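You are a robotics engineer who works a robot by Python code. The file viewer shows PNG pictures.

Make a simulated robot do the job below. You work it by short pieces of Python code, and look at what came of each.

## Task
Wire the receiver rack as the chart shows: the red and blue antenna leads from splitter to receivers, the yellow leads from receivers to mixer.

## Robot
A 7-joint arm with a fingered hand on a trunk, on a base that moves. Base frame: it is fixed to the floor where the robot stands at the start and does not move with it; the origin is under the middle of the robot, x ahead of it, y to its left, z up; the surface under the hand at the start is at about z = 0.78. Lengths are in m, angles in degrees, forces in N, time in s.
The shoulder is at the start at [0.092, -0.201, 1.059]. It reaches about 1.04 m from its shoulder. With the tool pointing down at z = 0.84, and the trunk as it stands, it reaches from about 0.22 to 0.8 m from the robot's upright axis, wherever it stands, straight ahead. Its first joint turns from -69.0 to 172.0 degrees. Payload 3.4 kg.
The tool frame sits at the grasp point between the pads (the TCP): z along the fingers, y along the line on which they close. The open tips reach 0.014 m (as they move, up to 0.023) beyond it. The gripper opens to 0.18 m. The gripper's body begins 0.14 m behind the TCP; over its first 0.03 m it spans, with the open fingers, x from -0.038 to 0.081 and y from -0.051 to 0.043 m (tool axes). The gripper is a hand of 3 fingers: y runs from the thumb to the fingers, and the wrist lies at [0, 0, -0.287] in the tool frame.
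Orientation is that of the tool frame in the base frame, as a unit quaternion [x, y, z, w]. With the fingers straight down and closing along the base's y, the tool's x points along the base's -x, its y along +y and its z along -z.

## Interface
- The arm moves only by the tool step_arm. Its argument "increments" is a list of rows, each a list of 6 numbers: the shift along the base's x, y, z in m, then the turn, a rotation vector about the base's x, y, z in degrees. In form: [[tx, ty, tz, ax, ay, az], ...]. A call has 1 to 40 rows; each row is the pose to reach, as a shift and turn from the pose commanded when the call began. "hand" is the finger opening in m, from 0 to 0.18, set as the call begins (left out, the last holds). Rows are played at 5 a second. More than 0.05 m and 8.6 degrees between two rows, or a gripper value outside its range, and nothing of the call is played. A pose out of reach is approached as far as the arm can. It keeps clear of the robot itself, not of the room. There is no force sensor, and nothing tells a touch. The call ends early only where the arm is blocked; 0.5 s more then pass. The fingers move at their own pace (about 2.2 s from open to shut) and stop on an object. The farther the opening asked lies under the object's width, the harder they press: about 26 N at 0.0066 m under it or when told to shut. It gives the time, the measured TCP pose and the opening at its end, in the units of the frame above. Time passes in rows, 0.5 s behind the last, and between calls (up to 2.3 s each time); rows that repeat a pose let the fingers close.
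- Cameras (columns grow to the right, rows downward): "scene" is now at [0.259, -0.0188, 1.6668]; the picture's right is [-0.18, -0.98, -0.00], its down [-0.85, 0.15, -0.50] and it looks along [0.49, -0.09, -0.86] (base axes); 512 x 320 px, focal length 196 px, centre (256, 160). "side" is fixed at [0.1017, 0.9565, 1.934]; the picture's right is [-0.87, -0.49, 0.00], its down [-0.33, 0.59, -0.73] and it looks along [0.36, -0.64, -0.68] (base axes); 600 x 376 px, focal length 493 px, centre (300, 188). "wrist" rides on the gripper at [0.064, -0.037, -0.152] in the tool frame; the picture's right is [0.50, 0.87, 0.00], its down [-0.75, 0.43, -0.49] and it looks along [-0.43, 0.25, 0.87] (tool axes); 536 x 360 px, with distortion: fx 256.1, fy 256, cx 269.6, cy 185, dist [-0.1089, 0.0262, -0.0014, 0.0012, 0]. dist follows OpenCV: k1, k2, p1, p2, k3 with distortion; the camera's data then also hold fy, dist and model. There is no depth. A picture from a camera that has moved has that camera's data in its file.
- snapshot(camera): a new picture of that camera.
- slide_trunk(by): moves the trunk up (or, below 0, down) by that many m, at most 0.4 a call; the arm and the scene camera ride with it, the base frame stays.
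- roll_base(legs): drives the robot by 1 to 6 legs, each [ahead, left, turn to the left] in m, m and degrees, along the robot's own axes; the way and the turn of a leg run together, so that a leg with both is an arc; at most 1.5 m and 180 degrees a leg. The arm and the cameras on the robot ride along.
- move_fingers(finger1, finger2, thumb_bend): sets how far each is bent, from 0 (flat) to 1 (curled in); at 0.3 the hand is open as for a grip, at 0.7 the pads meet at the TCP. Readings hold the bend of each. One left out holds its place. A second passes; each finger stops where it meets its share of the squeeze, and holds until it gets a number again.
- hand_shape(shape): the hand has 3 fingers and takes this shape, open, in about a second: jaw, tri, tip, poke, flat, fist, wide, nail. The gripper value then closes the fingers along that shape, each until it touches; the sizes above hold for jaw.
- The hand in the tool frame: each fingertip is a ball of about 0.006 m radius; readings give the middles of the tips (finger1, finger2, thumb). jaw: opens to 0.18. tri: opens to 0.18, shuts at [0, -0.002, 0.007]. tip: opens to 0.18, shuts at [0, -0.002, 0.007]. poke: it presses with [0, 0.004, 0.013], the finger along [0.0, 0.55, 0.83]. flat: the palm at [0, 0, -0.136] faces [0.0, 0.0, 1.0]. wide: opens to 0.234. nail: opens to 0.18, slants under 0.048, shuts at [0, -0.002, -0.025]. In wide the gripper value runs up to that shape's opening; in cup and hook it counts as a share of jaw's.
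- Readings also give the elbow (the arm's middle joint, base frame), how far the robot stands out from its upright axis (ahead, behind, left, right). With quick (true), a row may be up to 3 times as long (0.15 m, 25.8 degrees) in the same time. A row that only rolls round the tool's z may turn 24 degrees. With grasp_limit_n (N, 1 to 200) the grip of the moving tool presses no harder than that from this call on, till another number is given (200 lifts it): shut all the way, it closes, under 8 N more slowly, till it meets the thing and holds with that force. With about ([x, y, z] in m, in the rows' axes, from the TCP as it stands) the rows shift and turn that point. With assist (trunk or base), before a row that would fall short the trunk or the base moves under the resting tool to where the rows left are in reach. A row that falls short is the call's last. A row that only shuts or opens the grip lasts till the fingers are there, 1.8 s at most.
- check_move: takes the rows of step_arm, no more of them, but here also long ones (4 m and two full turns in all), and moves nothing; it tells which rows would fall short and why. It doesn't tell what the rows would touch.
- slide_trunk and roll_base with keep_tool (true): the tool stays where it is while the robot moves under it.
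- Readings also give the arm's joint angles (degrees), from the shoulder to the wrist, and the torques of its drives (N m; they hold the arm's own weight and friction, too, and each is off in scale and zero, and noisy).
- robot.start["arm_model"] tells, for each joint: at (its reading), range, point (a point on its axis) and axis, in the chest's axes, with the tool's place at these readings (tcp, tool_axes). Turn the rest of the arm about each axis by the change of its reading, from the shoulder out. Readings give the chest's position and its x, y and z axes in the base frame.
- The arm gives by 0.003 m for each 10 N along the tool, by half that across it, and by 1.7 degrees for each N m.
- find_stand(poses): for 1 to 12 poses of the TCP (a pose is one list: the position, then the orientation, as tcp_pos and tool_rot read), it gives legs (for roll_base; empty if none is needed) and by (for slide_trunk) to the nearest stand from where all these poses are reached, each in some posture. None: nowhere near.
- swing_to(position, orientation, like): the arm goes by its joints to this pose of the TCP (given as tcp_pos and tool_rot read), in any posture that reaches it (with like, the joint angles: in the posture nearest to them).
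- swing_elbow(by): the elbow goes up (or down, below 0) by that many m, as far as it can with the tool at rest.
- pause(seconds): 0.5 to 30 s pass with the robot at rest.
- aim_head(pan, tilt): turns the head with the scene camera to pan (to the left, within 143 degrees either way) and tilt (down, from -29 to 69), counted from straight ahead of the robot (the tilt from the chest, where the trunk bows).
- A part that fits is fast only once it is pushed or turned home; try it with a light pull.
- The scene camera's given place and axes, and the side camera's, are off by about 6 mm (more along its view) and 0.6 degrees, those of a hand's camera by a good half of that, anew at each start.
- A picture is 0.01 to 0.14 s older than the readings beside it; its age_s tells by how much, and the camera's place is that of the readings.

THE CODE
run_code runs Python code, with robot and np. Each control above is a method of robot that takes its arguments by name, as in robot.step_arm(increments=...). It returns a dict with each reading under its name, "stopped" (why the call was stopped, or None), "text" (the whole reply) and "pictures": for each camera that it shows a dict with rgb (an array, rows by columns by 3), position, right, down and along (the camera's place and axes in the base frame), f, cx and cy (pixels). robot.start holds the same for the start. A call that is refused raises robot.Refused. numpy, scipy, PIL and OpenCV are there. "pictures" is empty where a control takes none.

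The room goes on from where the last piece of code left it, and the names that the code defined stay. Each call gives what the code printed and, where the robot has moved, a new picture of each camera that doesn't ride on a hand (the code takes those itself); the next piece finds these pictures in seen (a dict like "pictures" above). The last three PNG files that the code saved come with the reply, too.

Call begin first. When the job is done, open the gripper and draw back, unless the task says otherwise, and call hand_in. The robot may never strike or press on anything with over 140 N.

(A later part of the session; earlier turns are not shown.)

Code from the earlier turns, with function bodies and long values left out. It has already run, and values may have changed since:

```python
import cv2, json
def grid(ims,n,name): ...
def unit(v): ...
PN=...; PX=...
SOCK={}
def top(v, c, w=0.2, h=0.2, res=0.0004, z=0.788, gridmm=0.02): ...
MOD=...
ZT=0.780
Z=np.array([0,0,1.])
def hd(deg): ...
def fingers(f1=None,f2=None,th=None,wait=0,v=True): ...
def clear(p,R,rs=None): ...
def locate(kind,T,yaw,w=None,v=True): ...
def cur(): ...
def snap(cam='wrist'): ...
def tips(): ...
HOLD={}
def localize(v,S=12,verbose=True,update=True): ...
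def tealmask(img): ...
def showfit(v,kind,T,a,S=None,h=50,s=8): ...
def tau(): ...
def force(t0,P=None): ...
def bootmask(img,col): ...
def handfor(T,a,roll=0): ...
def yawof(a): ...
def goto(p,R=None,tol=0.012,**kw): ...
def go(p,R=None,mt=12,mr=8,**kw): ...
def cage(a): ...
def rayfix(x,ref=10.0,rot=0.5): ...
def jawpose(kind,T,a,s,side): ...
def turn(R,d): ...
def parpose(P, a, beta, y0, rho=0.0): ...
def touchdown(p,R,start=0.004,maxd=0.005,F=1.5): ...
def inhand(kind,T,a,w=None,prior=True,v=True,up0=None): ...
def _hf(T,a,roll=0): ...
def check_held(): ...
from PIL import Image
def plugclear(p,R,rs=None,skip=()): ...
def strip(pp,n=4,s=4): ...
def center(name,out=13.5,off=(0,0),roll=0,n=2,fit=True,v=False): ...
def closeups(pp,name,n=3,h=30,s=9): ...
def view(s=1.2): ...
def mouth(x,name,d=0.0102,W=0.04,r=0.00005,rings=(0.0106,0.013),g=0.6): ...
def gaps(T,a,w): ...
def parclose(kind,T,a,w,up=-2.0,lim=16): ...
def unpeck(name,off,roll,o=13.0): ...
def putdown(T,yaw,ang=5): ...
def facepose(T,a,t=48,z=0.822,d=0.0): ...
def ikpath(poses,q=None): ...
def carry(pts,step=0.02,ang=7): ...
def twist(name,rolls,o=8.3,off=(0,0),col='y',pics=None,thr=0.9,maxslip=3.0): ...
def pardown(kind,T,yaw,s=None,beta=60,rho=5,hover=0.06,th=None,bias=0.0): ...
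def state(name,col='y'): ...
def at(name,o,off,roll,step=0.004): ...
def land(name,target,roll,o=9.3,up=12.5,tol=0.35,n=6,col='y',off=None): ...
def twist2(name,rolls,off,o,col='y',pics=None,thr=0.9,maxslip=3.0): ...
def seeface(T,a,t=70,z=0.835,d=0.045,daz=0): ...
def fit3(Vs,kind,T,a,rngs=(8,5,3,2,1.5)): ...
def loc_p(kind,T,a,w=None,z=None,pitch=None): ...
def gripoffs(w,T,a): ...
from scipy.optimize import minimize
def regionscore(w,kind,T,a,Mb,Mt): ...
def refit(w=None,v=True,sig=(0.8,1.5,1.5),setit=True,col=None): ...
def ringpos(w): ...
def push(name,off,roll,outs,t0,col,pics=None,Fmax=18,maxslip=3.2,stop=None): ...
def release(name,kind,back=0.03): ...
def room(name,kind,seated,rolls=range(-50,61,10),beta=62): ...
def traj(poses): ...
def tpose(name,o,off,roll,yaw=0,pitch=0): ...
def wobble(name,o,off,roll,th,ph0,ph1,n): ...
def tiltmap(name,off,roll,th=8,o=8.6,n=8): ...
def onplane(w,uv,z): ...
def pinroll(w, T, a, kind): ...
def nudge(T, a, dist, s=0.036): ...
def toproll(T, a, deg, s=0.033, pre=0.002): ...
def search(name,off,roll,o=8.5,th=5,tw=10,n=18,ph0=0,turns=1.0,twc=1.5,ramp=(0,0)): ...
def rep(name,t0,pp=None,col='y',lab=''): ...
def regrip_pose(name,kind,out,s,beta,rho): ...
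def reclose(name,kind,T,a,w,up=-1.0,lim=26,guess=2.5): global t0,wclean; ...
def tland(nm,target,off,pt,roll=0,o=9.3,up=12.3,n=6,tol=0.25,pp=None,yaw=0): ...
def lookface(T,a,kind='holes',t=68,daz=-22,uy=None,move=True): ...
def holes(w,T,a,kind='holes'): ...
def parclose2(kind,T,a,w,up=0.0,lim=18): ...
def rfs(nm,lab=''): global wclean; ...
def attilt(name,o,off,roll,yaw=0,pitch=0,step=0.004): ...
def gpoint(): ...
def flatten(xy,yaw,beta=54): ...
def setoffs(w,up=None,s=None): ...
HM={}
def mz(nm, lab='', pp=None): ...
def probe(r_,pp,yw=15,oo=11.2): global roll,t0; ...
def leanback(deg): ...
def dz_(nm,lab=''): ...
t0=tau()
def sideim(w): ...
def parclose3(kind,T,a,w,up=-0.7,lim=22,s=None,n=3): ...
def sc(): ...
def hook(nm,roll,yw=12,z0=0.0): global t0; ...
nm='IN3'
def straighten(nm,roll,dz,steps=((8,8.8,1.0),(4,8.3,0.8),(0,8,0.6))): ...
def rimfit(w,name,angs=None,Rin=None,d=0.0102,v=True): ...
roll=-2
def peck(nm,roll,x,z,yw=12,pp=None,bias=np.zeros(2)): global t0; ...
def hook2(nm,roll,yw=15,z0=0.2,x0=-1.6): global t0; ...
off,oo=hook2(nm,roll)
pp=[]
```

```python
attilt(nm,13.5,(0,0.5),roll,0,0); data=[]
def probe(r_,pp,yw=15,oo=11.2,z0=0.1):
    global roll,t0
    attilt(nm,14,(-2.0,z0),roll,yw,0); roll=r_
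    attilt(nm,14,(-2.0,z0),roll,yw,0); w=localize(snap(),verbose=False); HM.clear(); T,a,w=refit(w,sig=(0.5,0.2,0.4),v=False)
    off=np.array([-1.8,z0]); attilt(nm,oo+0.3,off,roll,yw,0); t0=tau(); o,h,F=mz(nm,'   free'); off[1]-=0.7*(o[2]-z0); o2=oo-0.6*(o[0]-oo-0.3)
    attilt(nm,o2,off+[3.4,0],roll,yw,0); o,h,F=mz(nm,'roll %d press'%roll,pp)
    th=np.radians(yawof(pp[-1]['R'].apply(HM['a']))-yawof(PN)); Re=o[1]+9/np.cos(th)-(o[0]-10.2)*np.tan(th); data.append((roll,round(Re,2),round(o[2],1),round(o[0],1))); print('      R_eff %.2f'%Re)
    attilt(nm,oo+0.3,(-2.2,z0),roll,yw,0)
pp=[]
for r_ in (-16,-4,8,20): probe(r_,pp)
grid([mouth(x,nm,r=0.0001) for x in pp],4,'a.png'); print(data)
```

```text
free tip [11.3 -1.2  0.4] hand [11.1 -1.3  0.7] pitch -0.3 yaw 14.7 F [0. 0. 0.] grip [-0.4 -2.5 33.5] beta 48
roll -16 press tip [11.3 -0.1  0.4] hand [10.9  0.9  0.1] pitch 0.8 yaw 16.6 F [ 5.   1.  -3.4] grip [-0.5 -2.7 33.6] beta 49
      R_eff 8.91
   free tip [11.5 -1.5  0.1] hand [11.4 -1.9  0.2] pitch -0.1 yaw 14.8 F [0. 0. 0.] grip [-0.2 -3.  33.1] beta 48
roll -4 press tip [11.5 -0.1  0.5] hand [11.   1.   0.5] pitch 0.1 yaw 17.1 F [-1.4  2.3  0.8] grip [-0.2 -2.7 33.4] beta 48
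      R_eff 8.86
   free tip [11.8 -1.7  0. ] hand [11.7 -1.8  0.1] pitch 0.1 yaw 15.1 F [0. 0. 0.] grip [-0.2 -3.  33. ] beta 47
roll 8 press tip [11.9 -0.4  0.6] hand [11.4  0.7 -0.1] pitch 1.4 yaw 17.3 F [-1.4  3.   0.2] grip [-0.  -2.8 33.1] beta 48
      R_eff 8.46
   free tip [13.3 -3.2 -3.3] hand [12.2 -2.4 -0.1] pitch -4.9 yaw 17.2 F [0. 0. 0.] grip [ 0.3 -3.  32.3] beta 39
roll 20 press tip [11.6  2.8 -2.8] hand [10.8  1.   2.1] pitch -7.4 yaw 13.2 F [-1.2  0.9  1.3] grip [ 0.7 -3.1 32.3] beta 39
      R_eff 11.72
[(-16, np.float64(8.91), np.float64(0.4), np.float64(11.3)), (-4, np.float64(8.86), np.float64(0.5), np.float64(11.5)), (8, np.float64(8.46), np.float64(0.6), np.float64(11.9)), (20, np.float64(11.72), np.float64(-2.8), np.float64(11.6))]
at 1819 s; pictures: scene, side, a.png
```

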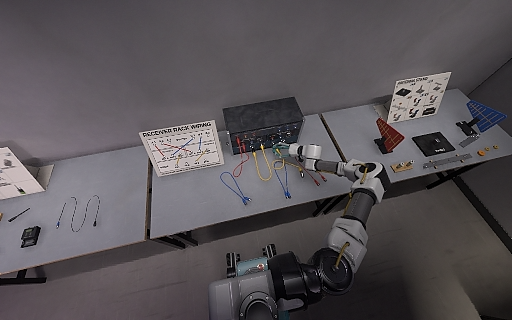

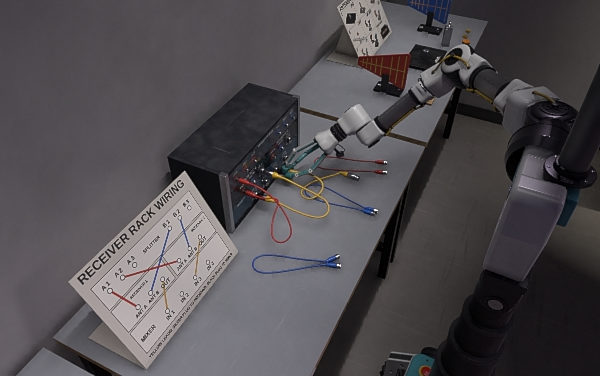

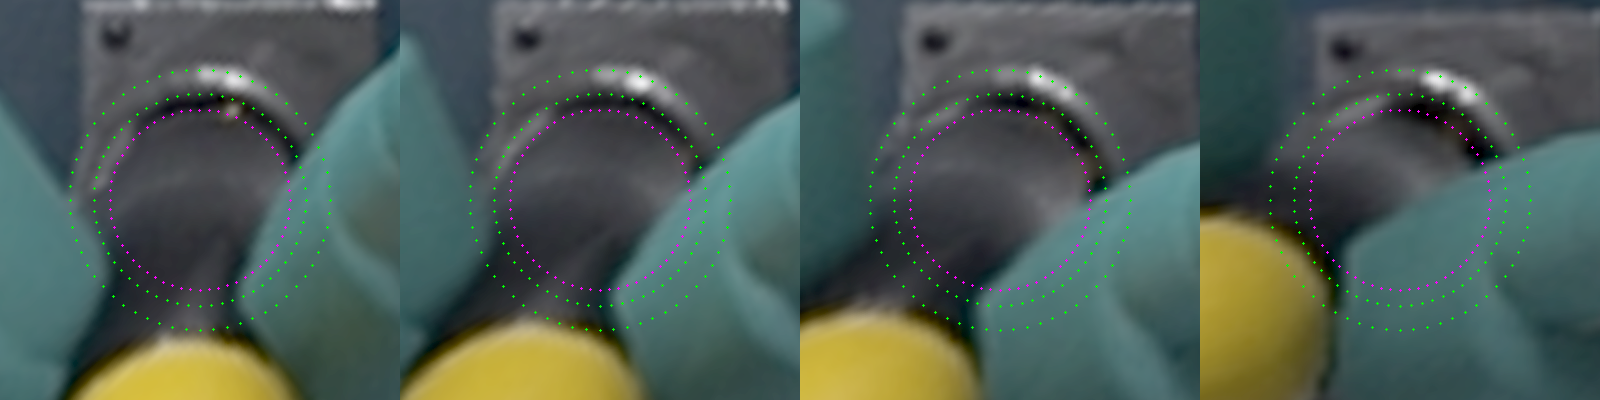

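```python
p,R=cur(); goto(p-PN*0.018,R,step=0.005,v=False)
HOLD['T'],HOLD['a']=HM['T'],HM['a']; HM.clear()
w=localize(snap(),verbose=False); T,a,w=refit(w,sig=(0.6,0.6,0.8)); T,a,w=refit(w,sig=(0.6,0.6,0.8)); print(tips(),np.degrees(np.arccos(HOLD['a'][2])))
a1=showfit(w,'xlr',T,a,SOCK[nm],60,5)
p,R=handfor(np.array([0.765,-0.16,0.826]),hd(3)); print(clear(p,R)); go(p,R,step=0.008,ang=4,v=False)
w=localize(snap(),verbose=False); T,a,w=refit(w,sig=(0.6,0.6,0.8))
grid([a1,top(w,(0.71,-0.17),0.2,0.18,0.0003,z=0.784,gridmm=0.02)],2,'a.png')
print(clear(*handfor(np.array([0.765,-0.16,0.79]),hd(3))))
```

```text
refit lat 0.3 up -2.8 s 32.6 dyaw -1.9 dpitch -7.5 | edge-vs-region 2.3 [-13.4 -16.2  35.7] [-0.503 -0.136  0.853]
refit lat 0.4 up -2.7 s 32.7 dyaw 0.3 dpitch 0.3 | edge-vs-region 1.7 [-13.7 -16.4  35.7] [-0.508 -0.141  0.85 ]
[[4.8, 1.0, 8.8], [-1.7, 1.4, 7.2], [-0.4, -23.4, 5.2]] 31.83159259647106
{'table': (np.float64(29.4), 2), 'rack': (np.float64(60.0), 12), 'chart': np.float64(340.5)}
refit lat 0.1 up -4.1 s 32.7 dyaw 0.8 dpitch 1.8 | edge-vs-region 1.9 [-13.6 -17.   35.5] [-0.534 -0.154  0.831]
{'table': (np.float64(-5.1), 2), 'rack': (np.float64(59.6), 12), 'chart': np.float64(338.0)}
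at 1823 s; pictures: scene, side, a.png
```

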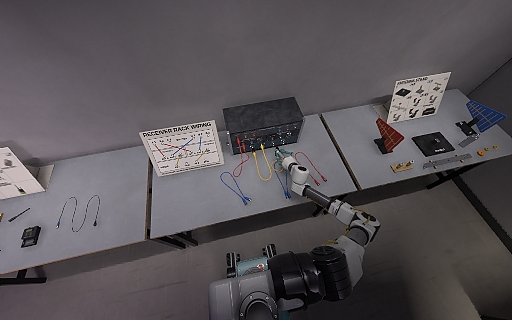

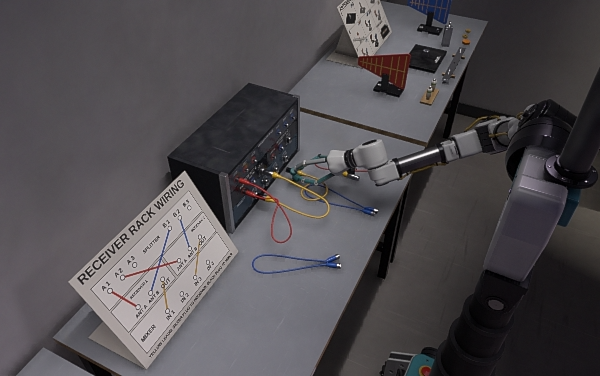

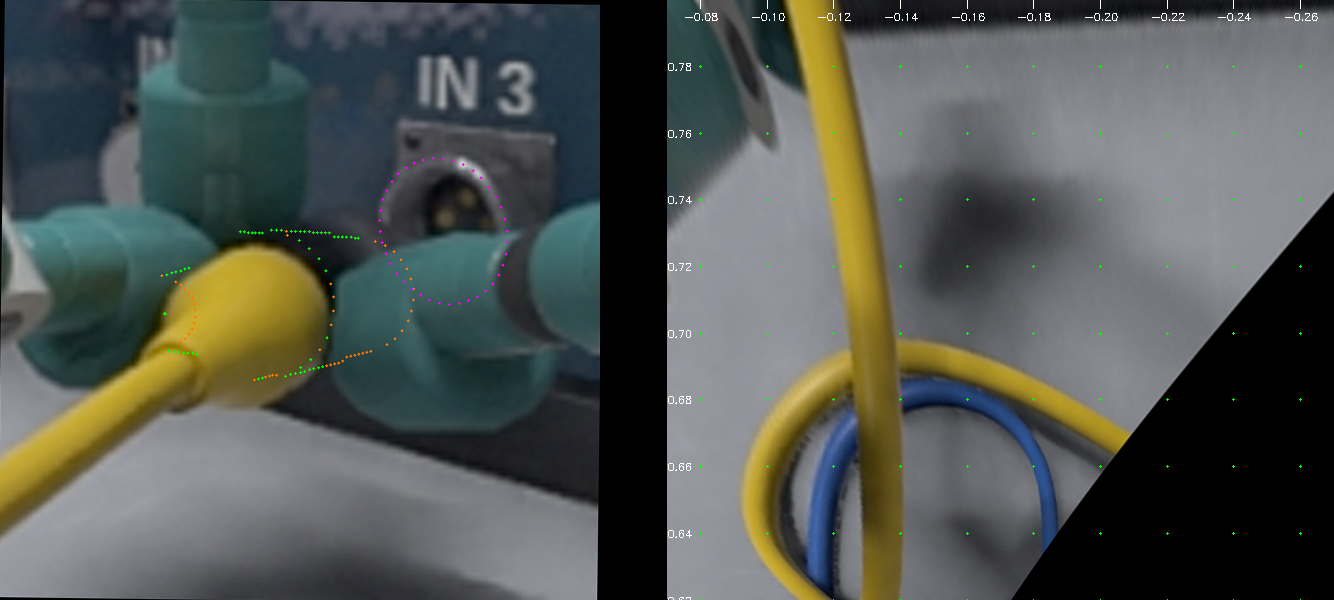

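```python
G,s=gpoint(); a_=unit(np.array([-0.74,-0.02,0.67])); HOLD['a']=a_; HOLD['T']=np.array([-23.6,-11.6,31.3])/1000
w=snap(); setoffs(w,-2.8,33.3); 
p,R=handfor(np.array([0.765,-0.16,0.826]),hd(3)); go(p,R,step=0.008,ang=4,v=False)
w=localize(snap(),verbose=False); T,a,w=refit(w,sig=(0.5,0.4,0.6)); T,a,w=refit(w,sig=(0.5,0.4,0.6)); print(tips(),np.degrees(np.arccos(HOLD['a'][2])))
Image.fromarray(showfit(w,'xlr',T,a,None,60,6)).save('a.png'); print(clear(*handfor(np.array([0.765,-0.16,0.79]),hd(3))))
```

```text
refit lat 0.1 up -2.7 s 33.4 dyaw 7.5 dpitch -4.3 | edge-vs-region 1.3 [-20.4 -17.2  31.6] [-0.688 -0.154  0.709]
refit lat 0.1 up -2.7 s 33.3 dyaw -0.3 dpitch -0.4 | edge-vs-region 1.3 [-20.1 -17.   31.6] [-0.684 -0.15   0.714]
[[4.8, 0.8, 7.5], [-1.3, -0.4, 6.3], [-0.4, -23.4, 5.2]] 44.417983677454004
{'table': (np.float64(-3.0), 2), 'rack': (np.float64(58.2), 13), 'chart': np.float64(337.0)}
at 1825 s; pictures: scene, side, a.png
```

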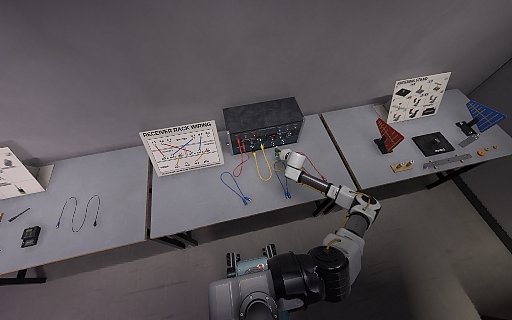

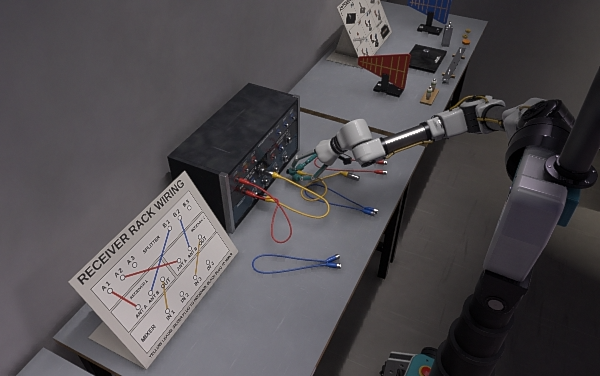

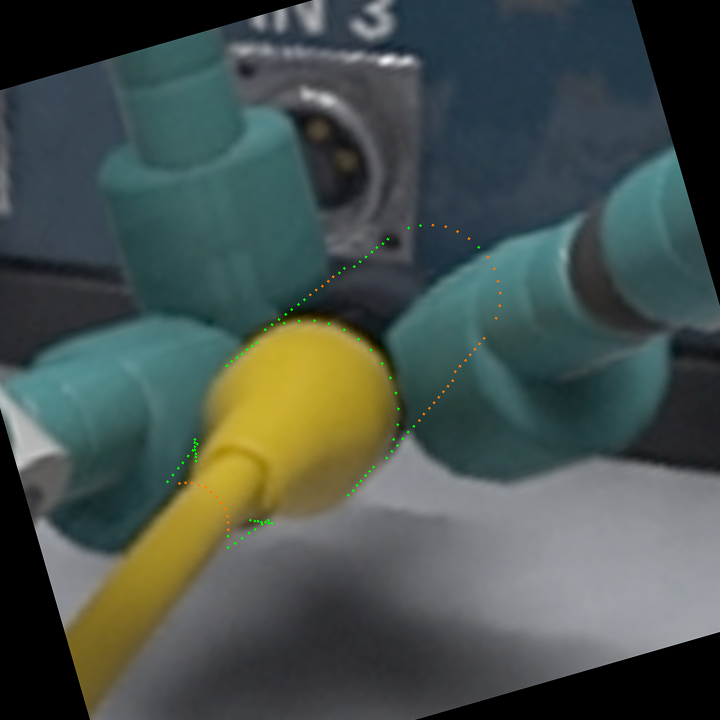

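```python
G,s=gpoint(); b=np.radians(58); an=np.array([-np.sin(b),-0.02,np.cos(b)]); HOLD['a']=unit(an); HOLD['T']=G+HOLD['a']*s
p,R=handfor(np.array([0.765,-0.165,0.7895]),hd(3)); print(clear(p,R)); go(p+Z*0.03,R,v=False,step=0.008,ang=4); goto(p+Z*0.008,R,step=0.003,v=False); t=tau()
for dz in (0.004,0.002,0.0005):
    goto(p+Z*dz,R,step=0.002,v=False,gain=0); f=force(t)[2]; print('dz',dz*1000,'F %.1f'%f)
    if f<-4: break
T,a,w=locate('xlr',[0.765,-0.165],3); a1=showfit(w,'xlr',T,a,None,60,5)
fingers(0.70,0.70,0.585,wait=1.0)
T,a,w=locate('xlr',T,yawof(a)); gaps(T,a,w); a2=showfit(w,'xlr',T,a,None,60,5); grid([a1,a2],2,'a.png')
```

```text
{'table': (np.float64(0.4), 1), 'rack': (np.float64(51.8), 13), 'chart': np.float64(340.9)}
dz 4.0 F -0.4
dz 2.0 F 0.7
dz 0.5 F -0.6
xlr tip [ 0.7648 -0.1643  0.7895] yaw 2.8 e 0.32
bend [0.7, 0.7, 0.58] tips mm [[5.9, 4.4, 8.2], [-5.8, 3.1, 6.4], [-0.4, -29.1, 5.1]] gap 0.0179 
xlr tip [ 0.7725 -0.158   0.7895] yaw 12.4 e 0.27
tips rel. plug (s,right,up): [[41.9, -16.9, -0.1], [33.3, -13.7, 7.5], [43.0, 17.1, 3.0]]
at 1832 s; pictures: scene, side, a.png
```

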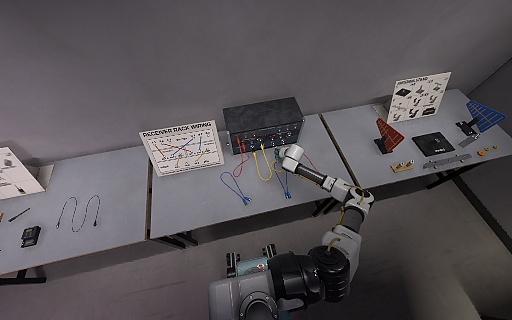

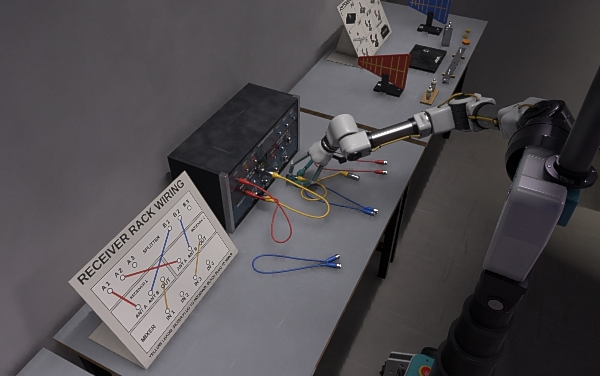

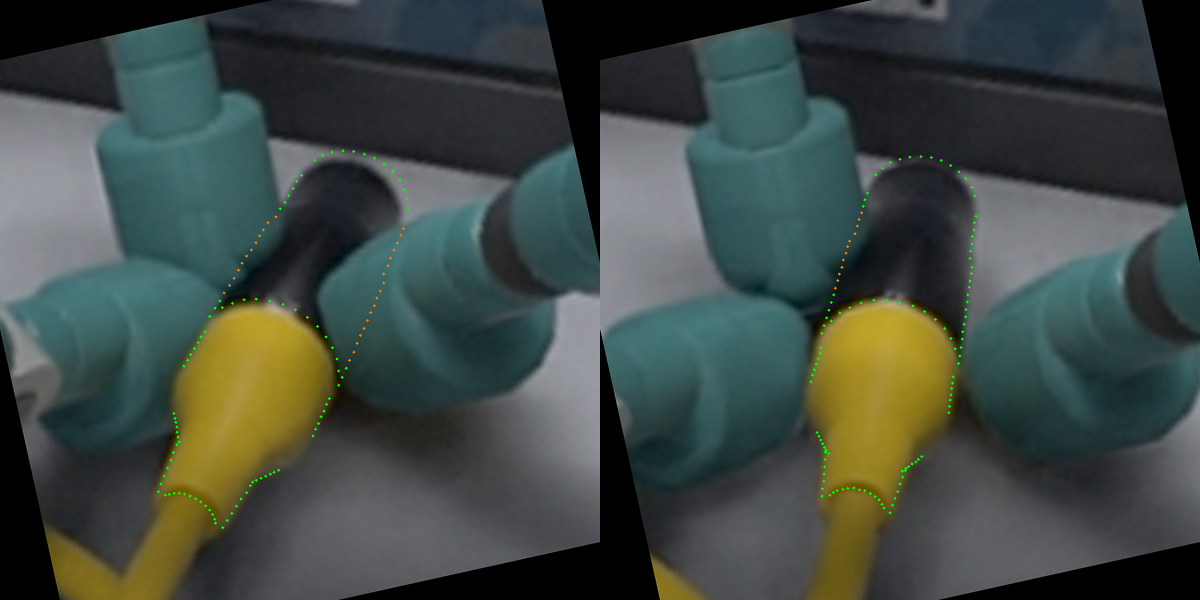

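```python
p,R=cur(); goto(p+Z*0.022,R,step=0.006,v=False)
T,a,w=locate('xlr',T,yawof(a)); a1=showfit(w,'xlr',T,a,None,60,5)
p,R=parpose(T-a*0.034,a,63,0.014,5); print(clear(p,R),plugclear(p,R))
Image.fromarray(a1).save('a.png')
```

```text
xlr tip [ 0.7753 -0.1529  0.7895] yaw 14.2 e 0.58
{'table': (np.float64(-1.2), 1), 'rack': (np.float64(42.9), 13), 'chart': np.float64(331.5)} {'R1A': (np.float64(173.8), 17), 'A1': (np.float64(218.3), 17), 'IN1': (np.float64(115.2), 14), 'R1O': (np.float64(61.1), 17)}
at 1834 s; pictures: scene, side, a.png
```

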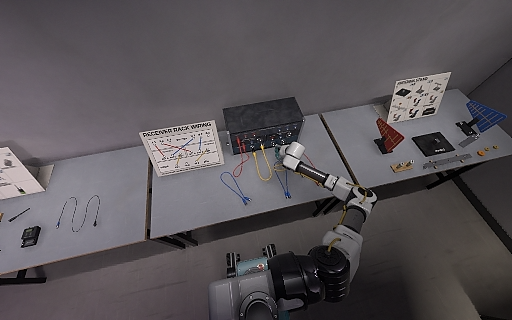

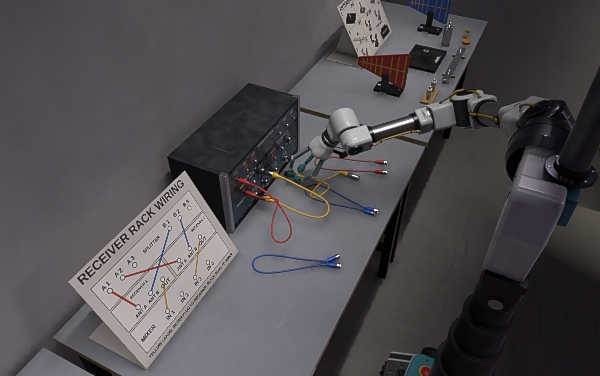

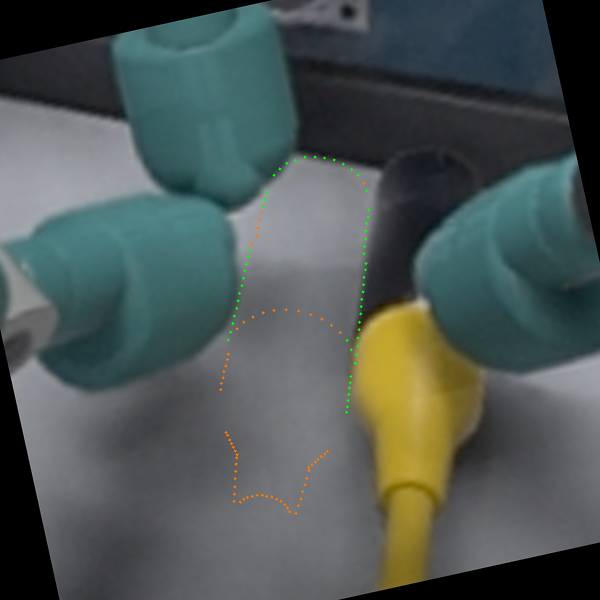

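```python
def findplug(kind,T,yaw,w=None,col=None,rng=0.028,dy=40):
    w=w or snap(); col=col or HOLD['col']; mask=tealmask(w['rgb']); z=ZT+MOD[kind]['R']/1000; sb=0.052 if kind=='xlr' else 0.026
    Mb=cv2.GaussianBlur(np.clip((bootmask(w['rgb'],col)-0.06)/0.12,0,1).astype(np.float32),(0,0),1.2); Mt=cv2.GaussianBlur(mask.astype(np.float32),(0,0),0.6)
    C0=np.array([T[0],T[1],z])-hd(yaw)*sb; f=lambda x: -regionscore(w,kind,C0+np.array([x[0],x[1],0])/1000+hd(x[2])*sb,hd(x[2]),Mb,Mt)
    g=np.arange(-rng*1000,rng*1000+1,4.); c=sorted((f((dx,dy_,y)),dx,dy_,y) for dx in g for dy_ in g for y in np.arange(yaw-dy,yaw+dy+1,20.))[:4]
    x=min((minimize(f,np.array(k[1:]),method='Nelder-Mead',options=dict(maxfev=120,initial_simplex=np.array(k[1:])+np.vstack([np.zeros(3),np.diag([2,2,8.])]))) for k in c),key=lambda s:s.fun).x
    return locate(kind,C0+np.array([x[0],x[1],0])/1000+hd(x[2])*sb,x[2],w)
p,R=cur(); goto(p+Z*0.015-PN*0.01+PX*0.015,R,step=0.008,v=False)
import time; tt_=time.time(); T,a,w=findplug('xlr',[0.775,-0.175],14); print(time.time()-tt_)
grid([showfit(w,'xlr',T,a,None,60,5),top(w,(0.71,-0.19),0.2,0.18,0.0003,z=0.786,gridmm=0.02)],2,'a.png')
```

```text
xlr tip [ 0.8255 -0.2093  0.7895] yaw 5.7 e 0.43
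4.373849868774414
at 1835 s; pictures: scene, side, a.png
```

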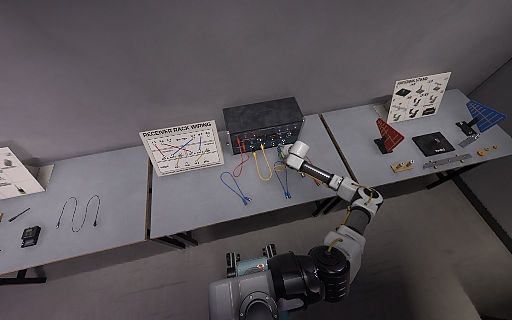

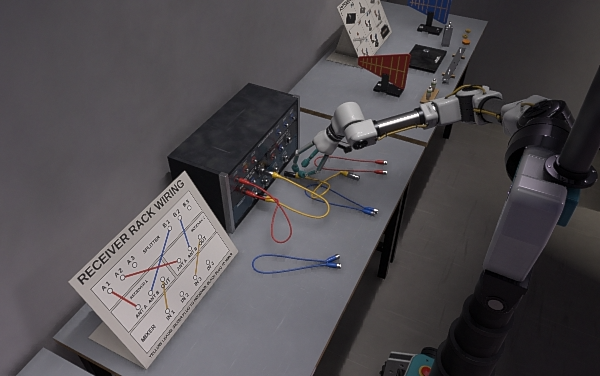

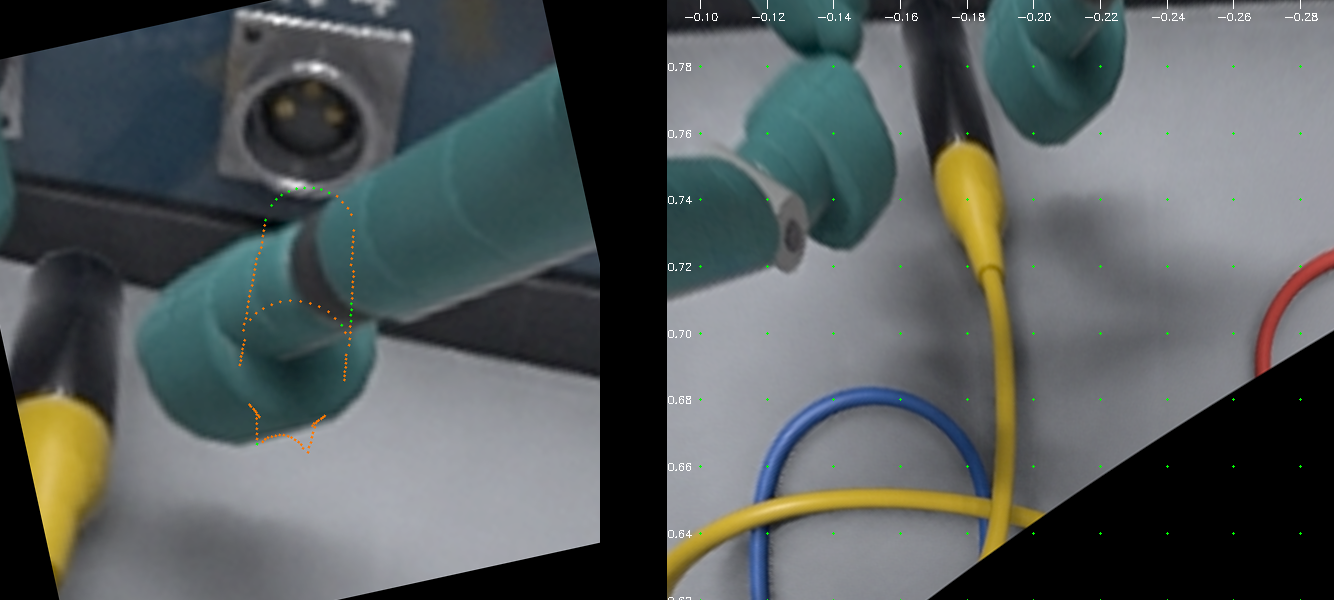

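```python
T,a,w=locate('xlr',[0.785,-0.174],10,w); a1=showfit(w,'xlr',T,a,None,60,5)
p,R=parpose(T-a*0.037,a,60,0.014,5); print(clear(p,R),plugclear(p,R))
T,a,w=pardown('xlr',T,yawof(a),s=0.037,beta=60,hover=0.04,th=0.58)
grid([a1,showfit(w,'xlr',T,a,None,60,5)],2,'a.png')
```

```text
xlr tip [ 0.7834 -0.1716  0.7895] yaw 13.3 e 0.18
{'table': (np.float64(-1.9), 1), 'rack': (np.float64(39.1), 13), 'chart': np.float64(351.0)} {'R1A': (np.float64(193.6), 17), 'A1': (np.float64(237.0), 17), 'IN1': (np.float64(134.8), 14), 'R1O': (np.float64(80.9), 17)}
bend [0.7, 0.7, 0.57] tips mm [[5.9, 4.4, 8.2], [-5.8, 3.1, 6.4], [0.4, -34.9, 7.2]] gap 0.0242 
xlr tip [ 0.7827 -0.1717  0.7895] yaw 13.2 e 0.25
xlr tip [ 0.7827 -0.172   0.7895] yaw 13.3 e 0.24
touch at dz 0.0 F -3.1 [False False False] [[5.9, 4.4, 8.2], [-5.8, 3.1, 6.4], [0.4, -34.9, 7.2]]
xlr tip [ 0.7834 -0.1711  0.7895] yaw 13.4 e 0.26
tips rel. plug (s,right,up): [[42.3, -19.0, -0.8], [33.1, -17.1, 6.5], [36.4, 21.9, -0.4]]
at 1844 s; pictures: scene, side, a.png
```

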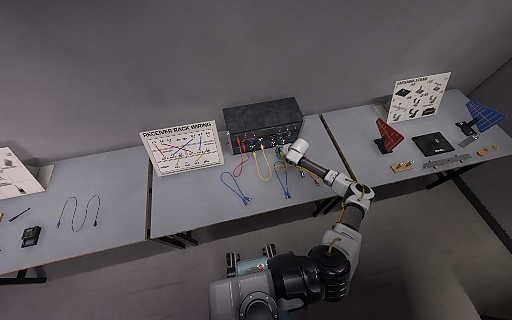

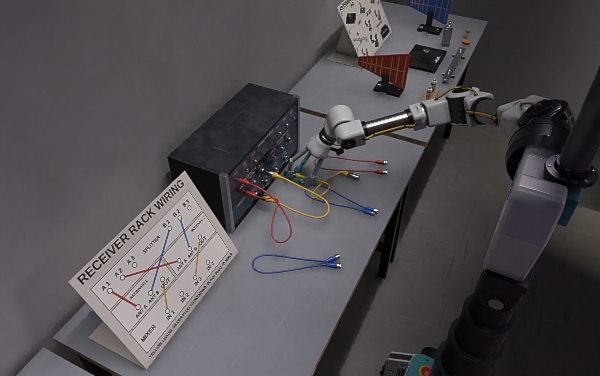

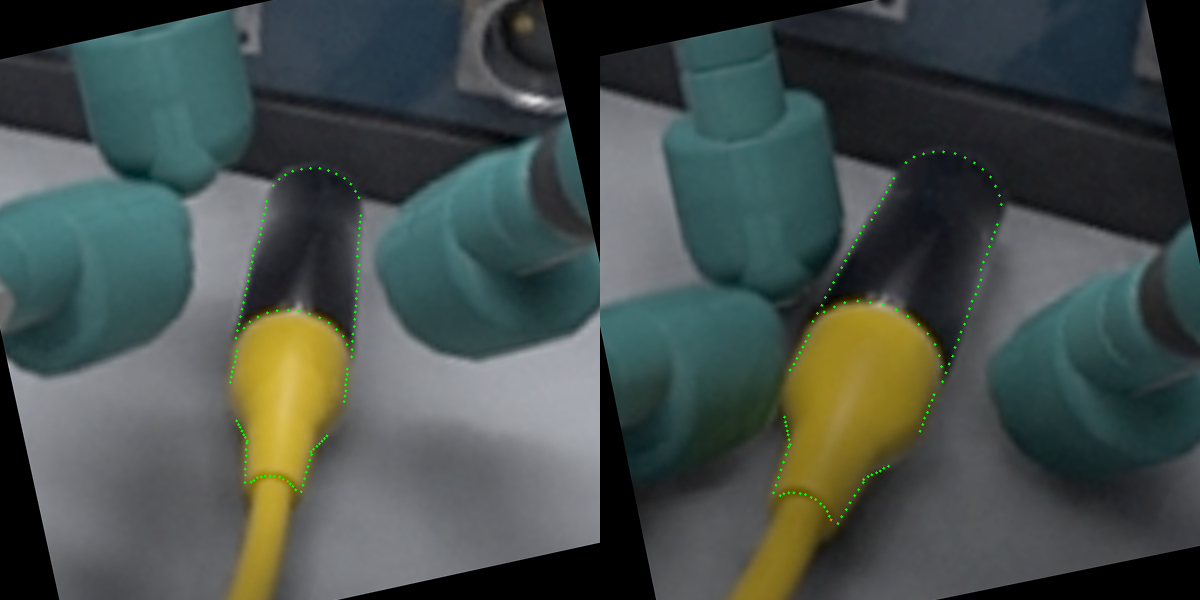

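```python
T,a,w=parclose3('xlr',T,a,w,up=-0.7,lim=22,s=34)
p,R=cur(); goto(p-PN*0.015+Z*0.012,R,step=0.006,v=False)
roll=-10
attilt(nm,24,(-1.5,0),roll,12,0,step=0.008); w=localize(snap(),verbose=False); T,a,w=refit(w,sig=(0.5,0.2,0.4))
off,oo=hook2(nm,roll,yw=12,z0=0.0); print(off,oo)
```

```text
tips rel. plug (s,right,up): [[42.3, -19.0, -0.8], [33.1, -17.1, 6.5], [36.4, 21.9, -0.4]]
shift right 3.4 up -0.5 fwd 3.0
tips rel. plug (s,right,up): [[39.3, -16.2, -1.3], [30.0, -14.3, 6.0], [34.0, 23.6, -0.7]]
[[4.0, 1.1, 9.0], [-3.2, 1.0, 6.5], [0.7, -23.4, 5.6]]
xlr tip [ 0.7832 -0.1726  0.7895] yaw 10.0 e 0.28
moved right -1.1
tips rel. plug (s,right,up): [[37.4, -11.5, -1.3], [32.4, -11.2, 4.4], [34.9, 13.2, 1.1]]
hold table [-29.  -12.3  25.2] [-0.867 -0.057  0.495] offs [-0.9 -1.4 34.9]
refit lat -0.8 up -1.2 s 34.9 dyaw -0.1 dpitch 0.8 | edge-vs-region 2.9 [-29.4 -12.3  24.6] [-0.874 -0.053  0.483]
refit lat -0.8 up -1.2 s 34.6 dyaw -0.2 dpitch 0.1 | edge-vs-region 0.9 [-29.2 -12.2  24.4] [-0.875 -0.05   0.481]
refit lat -0.6 up -1.0 s 34.8 dyaw 0.5 dpitch 0.9 | edge-vs-region 1.8 [-29.7 -12.6  23.8] [-0.883 -0.058  0.466]
free tip [12.9 -1.7  0.6] hand [12.8 -1.7  0.5] pitch 0.3 yaw 12.2 F [0. 0. 0.] grip [-0.7 -0.9 34.6] beta 62
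in 10.7 tip [10.9 -1.2 -0. ] hand [10.8 -1.3 -0.1] pitch 0.1 yaw 12.1 F [ 1.  -0.2 -0.5] grip [-0.6 -0.8 34.6] beta 62
in 10.2 tip [10.8 -1.2  0.2] hand [10.6 -1.3  0.1] pitch 0.1 yaw 12.1 F [-0.  -0.2  0.5] grip [-0.6 -0.8 34.5] beta 62
press 10.4 tip [11.  -0.4 -0.1] hand [10.3  0.7  0.2] pitch -0.4 yaw 14.1 F [0.9 1.  0.7] grip [-0.5 -0.7 34.3] beta 62
feed tip [10.8 -0.3  0.1] hand [9.7 1.1 0.2] pitch -0.2 yaw 14.9 F [2.6 0.9 0.7] grip [-0.4 -0.8 34.4] beta 62
[-1.5111 -0.4008] 8.8
at 1854 s; pictures: scene, side, a.png
```

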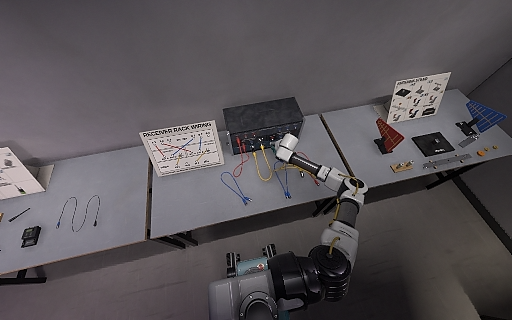

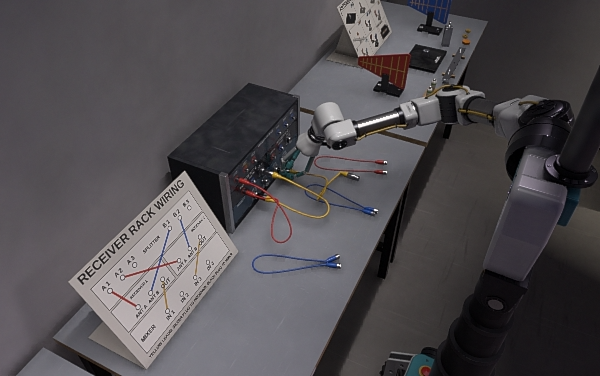

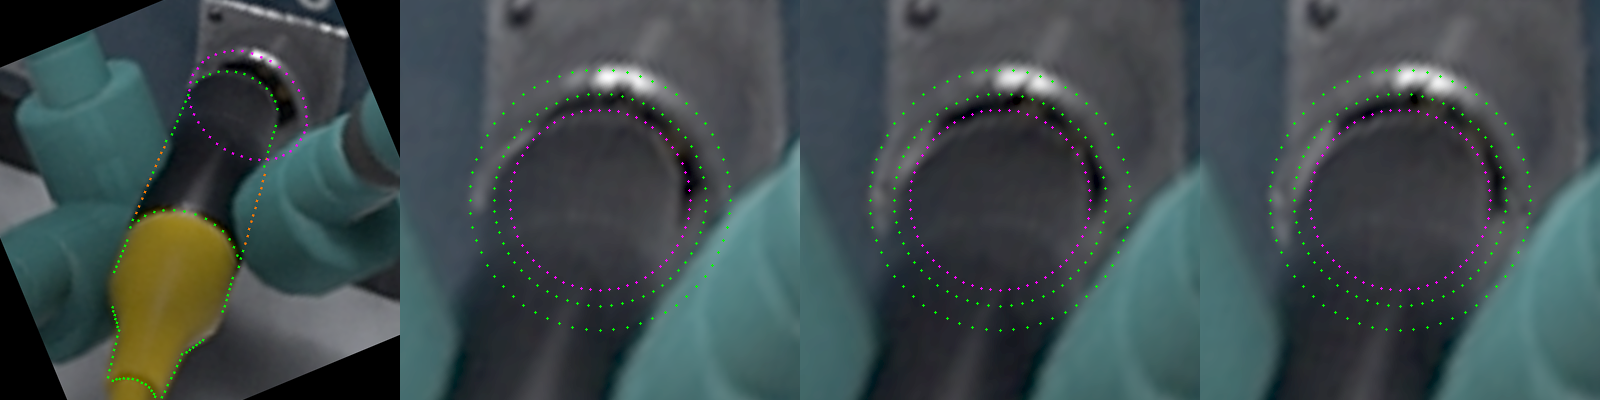

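```python
def dither(nm,roll,yw,xc,zs,o_up=10.9,o_dn=8.7,pp=None):
    for z in zs:
        traj([tpose(nm,o_up,(xc,z),roll,yw,0)]*3+[tpose(nm,(o_up+o_dn)/2,(xc,z),roll,yw,0),tpose(nm,o_dn,(xc,z),roll,yw,0)]); o,h,F=mz(nm,'yaw %d z %.1f'%(yw,z),pp)
        if h[0]<o_dn+0.35 and o[0]<9.7: return True,z
        if o[1]>0.6: return False,z
    return False,z
pp=[]; attilt(nm,9.3,(off[0]+4,off[1]),roll,8,0)
ok,z=dither(nm,roll,8,off[0]+4,off[1]+np.array([0,0.6,1.2,-0.6,-1.2]),pp=pp); print(ok,z)
grid([mouth(x,nm,r=0.000125) for x in pp],5,'a.png')
```

```text
yaw 8 z -0.4 tip [11.1 -0.1 -0.1] hand [ 9.9  2.2 -0.6] pitch 0.6 yaw 12.5 F [1.4 1.2 0.3] grip [-0.5 -0.8 34.5] beta 63
yaw 8 z 0.2 tip [10.8 -0.2 -0.1] hand [9.4 2.  0.2] pitch -0.8 yaw 12.3 F [ 3.4  1.2 -0.2] grip [-0.4 -1.1 34.4] beta 62
yaw 8 z 0.8 tip [11.  -0.2 -0. ] hand [9.6 1.9 0.4] pitch -1.2 yaw 12.3 F [0.9 1.  0.9] grip [-0.4 -1.  34.2] beta 61
yaw 8 z -1.0 tip [11.1  0.   0.1] hand [ 9.8  2.1 -0.8] pitch 1.1 yaw 12.3 F [2.  1.  0.1] grip [-0.3 -0.9 34.2] beta 64
yaw 8 z -1.6 tip [11.1  0.   0. ] hand [ 9.7  2.2 -0.9] pitch 1.1 yaw 12.4 F [ 3.1  1.1 -0.3] grip [-0.3 -0.9 34.1] beta 64
False -1.6008047790429292
at 1861 s; pictures: scene, side, a.png
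```

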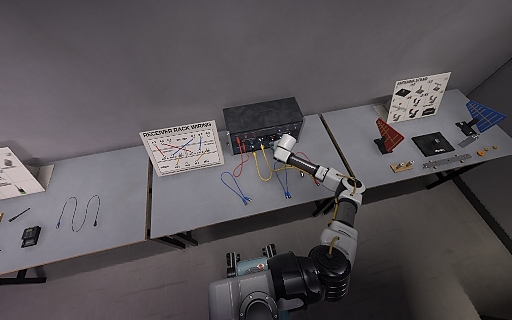

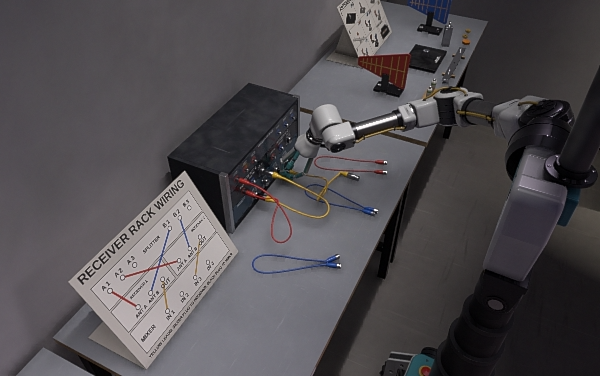

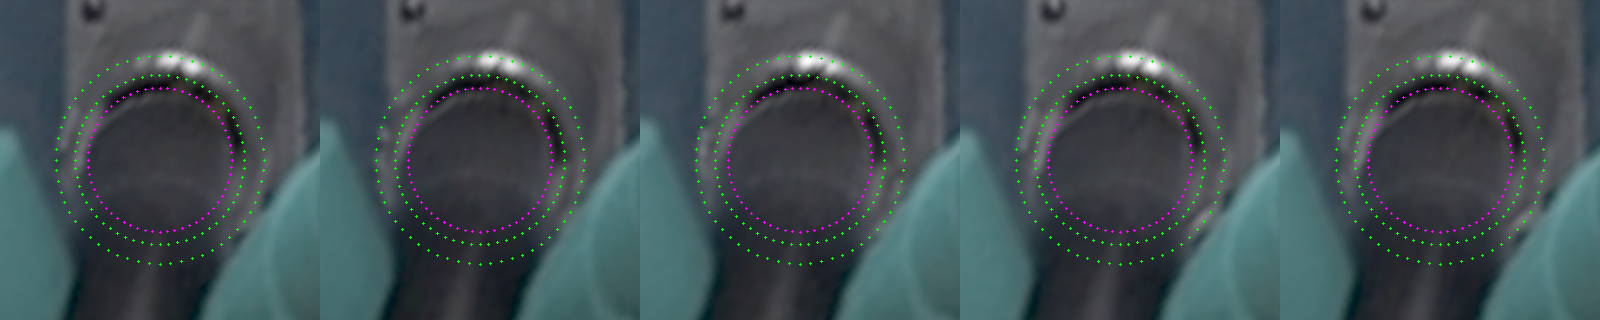

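```python
pp=[]
for y_,oo,dx in ((8,8.2,off[0]+2.5),(6,7.5,off[0]+1.3),(3,6.5,off[0]+0.8),(0,6.0,off[0]+0.6)):
    attilt(nm,oo,(dx,off[1]+0.2),roll,y_,0); o,h,F=mz(nm,'yaw %d o %.1f'%(y_,oo),pp)
    if F[0]>9: break
grid([mouth(x,nm,r=0.0001) for x in pp],4,'a.png')
```

```text
yaw 8 o 8.2 tip [10.8 -0.1  0. ] hand [9.4 1.5 0. ] pitch -0.5 yaw 11.5 F [1.6 0.  1. ] grip [-0.3 -0.9 34.1] beta 62
yaw 6 o 7.5 tip [10.3 -0.3 -0.1] hand [9.  0.9 0.8] pitch -2.0 yaw 8.5 F [ 3.8 -0.3 -0. ] grip [-0.2 -0.9 34. ] beta 60
yaw 3 o 6.5 tip [10.1 -0.1 -0.2] hand [8.6 0.9 0.9] pitch -2.2 yaw 5.3 F [ 5.5 -1.1  1.1] grip [-0.7 -0.8 33.9] beta 60
yaw 0 o 6.0 tip [10.2 -0.1 -0. ] hand [8.5 1.2 0. ] pitch -0.5 yaw 3.1 F [ 6.8 -0.5  0.7] grip [-0.6 -0.8 33.7] beta 62
at 1864 s; pictures: scene, side, a.png
```

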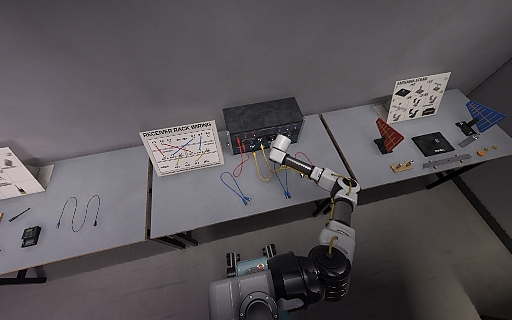

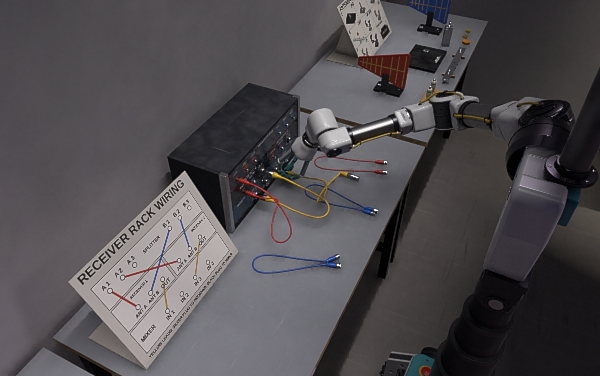

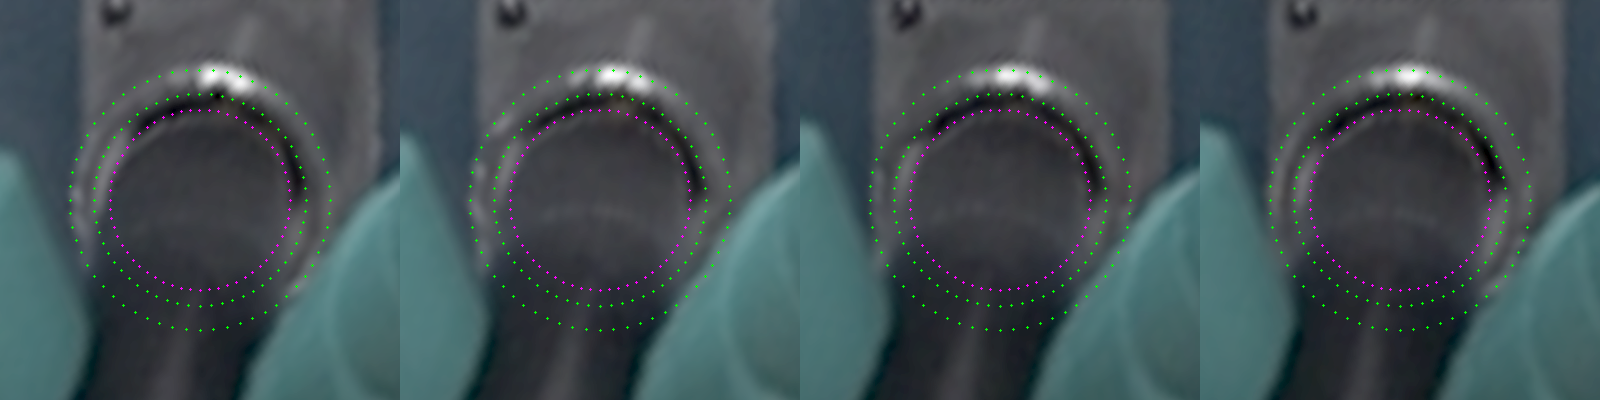

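```python
def corner(nm,roll,yw=10,pt=10):
    global t0
    attilt(nm,15,(-1.2,1.5),roll,yw,pt); HM.clear(); w=localize(snap(),verbose=False); T,a,w=refit(w,sig=(0.5,0.2,0.4)); T,a,w=refit(w,sig=(0.5,0.2,0.4),v=False); ims=[showfit(w,'xlr',T,a,SOCK[nm],50,4)]
    tg=np.array([-1.4,1.0]); off=tg.copy(); attilt(nm,13.2,off,roll,yw,pt); t0=tau(); pp=[]; o,h,F=mz(nm,'free'); b=-0.7*(o[1:]-tg); oo=10.7+(13.2-o[0])*0.6
    for i in range(3):
        attilt(nm,oo,tg+b,roll,yw,pt); o,h,F=mz(nm,'in %.1f'%oo)
        if h[0]<11.05: break
        oo-=max(0.4,(h[0]-10.8)*0.7)
    oo=min(10.8,oo+0.3)
    attilt(nm,oo,b+[-1.2,-1.7],roll,yw,pt); o,h,F=mz(nm,'down',pp)
    attilt(nm,oo,b+[1.5,-1.7],roll,yw,pt); o,h,F=mz(nm,'right',pp)
    attilt(nm,oo-1.8,b+[1.3,-1.5],roll,yw,pt); o,h,F=mz(nm,'feed',pp)
    grid(ims+[mouth(x,nm,r=0.0001) for x in pp],4,'a.png'); return b,oo-1.8
attilt(nm,13.5,(0,0),roll,0,0)
b,oo=corner(nm,roll); print(b,oo)
```

```text
refit lat -0.7 up -1.1 s 34.8 dyaw -2.0 dpitch -0.9 | edge-vs-region 1.2 [-29.  -11.6  24.2] [-0.875 -0.024  0.483]
free tip [12.9 -1.6  0.9] hand [12.9 -1.7  1. ] pitch 9.7 yaw 10.0 F [0. 0. 0.] grip [-0.6 -1.1 34.6] beta 61
in 10.9 tip [11.  -1.5  0.7] hand [10.9 -1.6  0.8] pitch 9.7 yaw 10.1 F [-1.4 -0.   1.3] grip [-0.6 -1.  34.6] beta 61
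down tip [11.2 -1.7  0.5] hand [10.8 -1.6 -0.9] pitch 12.4 yaw 10.4 F [ 1.4 -0.5 -0.8] grip [-0.7 -1.  34.6] beta 63
right tip [11.3 -0.   0.4] hand [10.5  1.4 -1.7] pitch 13.5 yaw 12.5 F [ 2.4  0.9 -0.9] grip [-0.3 -1.  34.7] beta 65
feed tip [10.3 -0.1  0.5] hand [ 9.4  1.3 -1.7] pitch 13.7 yaw 12.5 F [1.8 1.2 0.8] grip [-0.3 -1.  34.6] beta 65
[0.132  0.0541] 9.0
at 1870 s; pictures: scene, side, a.png
```

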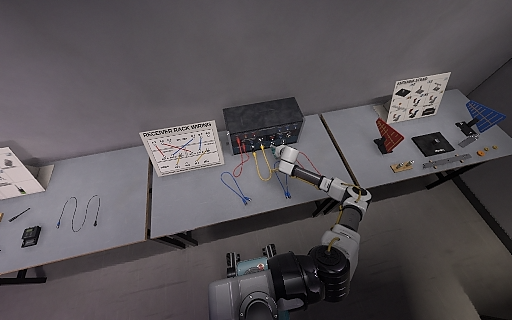

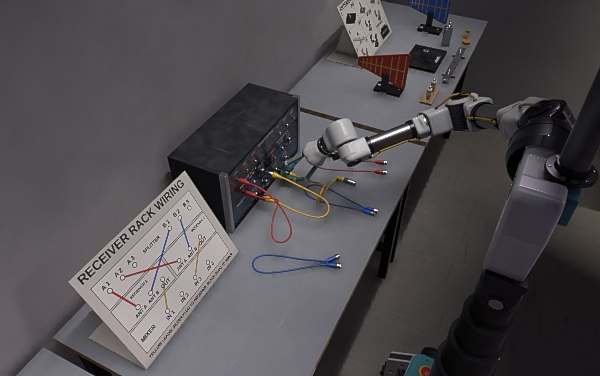

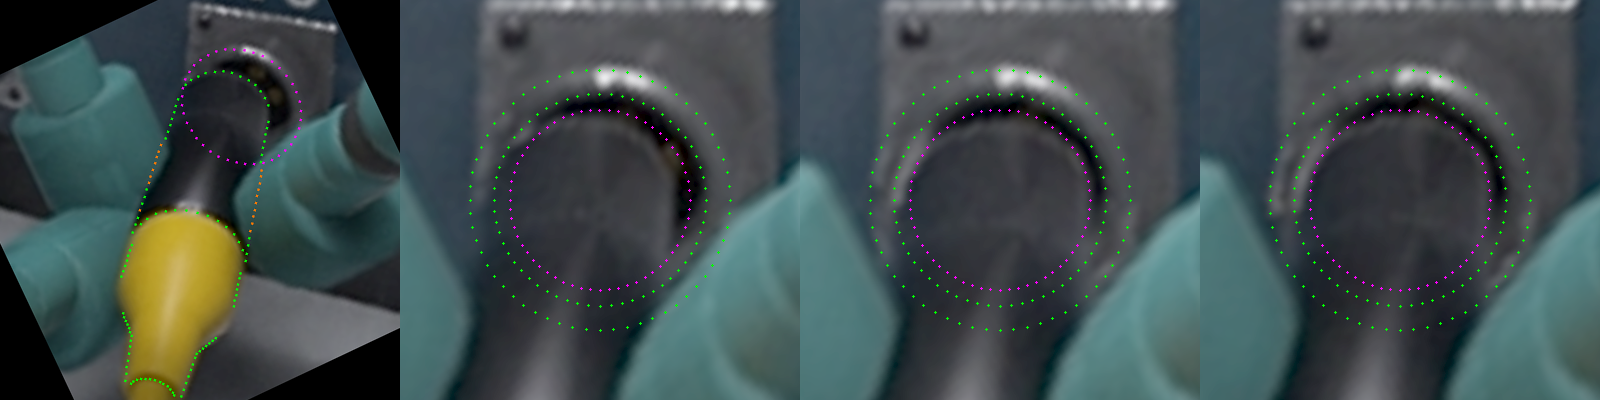

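```python
pp=[]
for y_,p_,oo_,dx,dz_z in ((7,7,8.6,1.3,-1.4),(4,4,8.2,1.2,-1.3),(1.5,1,7.8,1.0,-1.2),(-1,-2,7.4,0.8,-1.0)):
    attilt(nm,oo_,b+[dx,dz_z],roll,y_,p_); o,h,F=mz(nm,'yaw %d pitch %d'%(y_,p_),pp)
    if F[0]>7: break
grid([mouth(x,nm,r=0.0001) for x in pp],4,'a.png')
```

```text
yaw 7 pitch 7 tip [ 9.6 -0.6  0.4] hand [ 8.8  1.4 -1. ] pitch 9.6 yaw 10.2 F [ 1.5  1.4 -0. ] grip [-0.4 -1.1 34.5] beta 64
yaw 4 pitch 4 tip [ 9.4 -0.4  0.5] hand [ 8.6  1.8 -1.7] pitch 8.0 yaw 7.8 F [2.2 1.  0.8] grip [-0.3 -1.1 34.4] beta 65
yaw 1 pitch 1 tip [ 9.7 -0.2  0.3] hand [ 8.9  2.  -1.7] pitch 4.7 yaw 5.1 F [2.1 0.7 3.1] grip [-0.3 -1.  34.3] beta 65
yaw -1 pitch -2 tip [ 9.8 -0.3  0.4] hand [ 9.1  2.2 -1.9] pitch 2.2 yaw 2.8 F [2.7 0.7 2.7] grip [-0.3 -1.  34.3] beta 66
at 1874 s; pictures: scene, side, a.png
```

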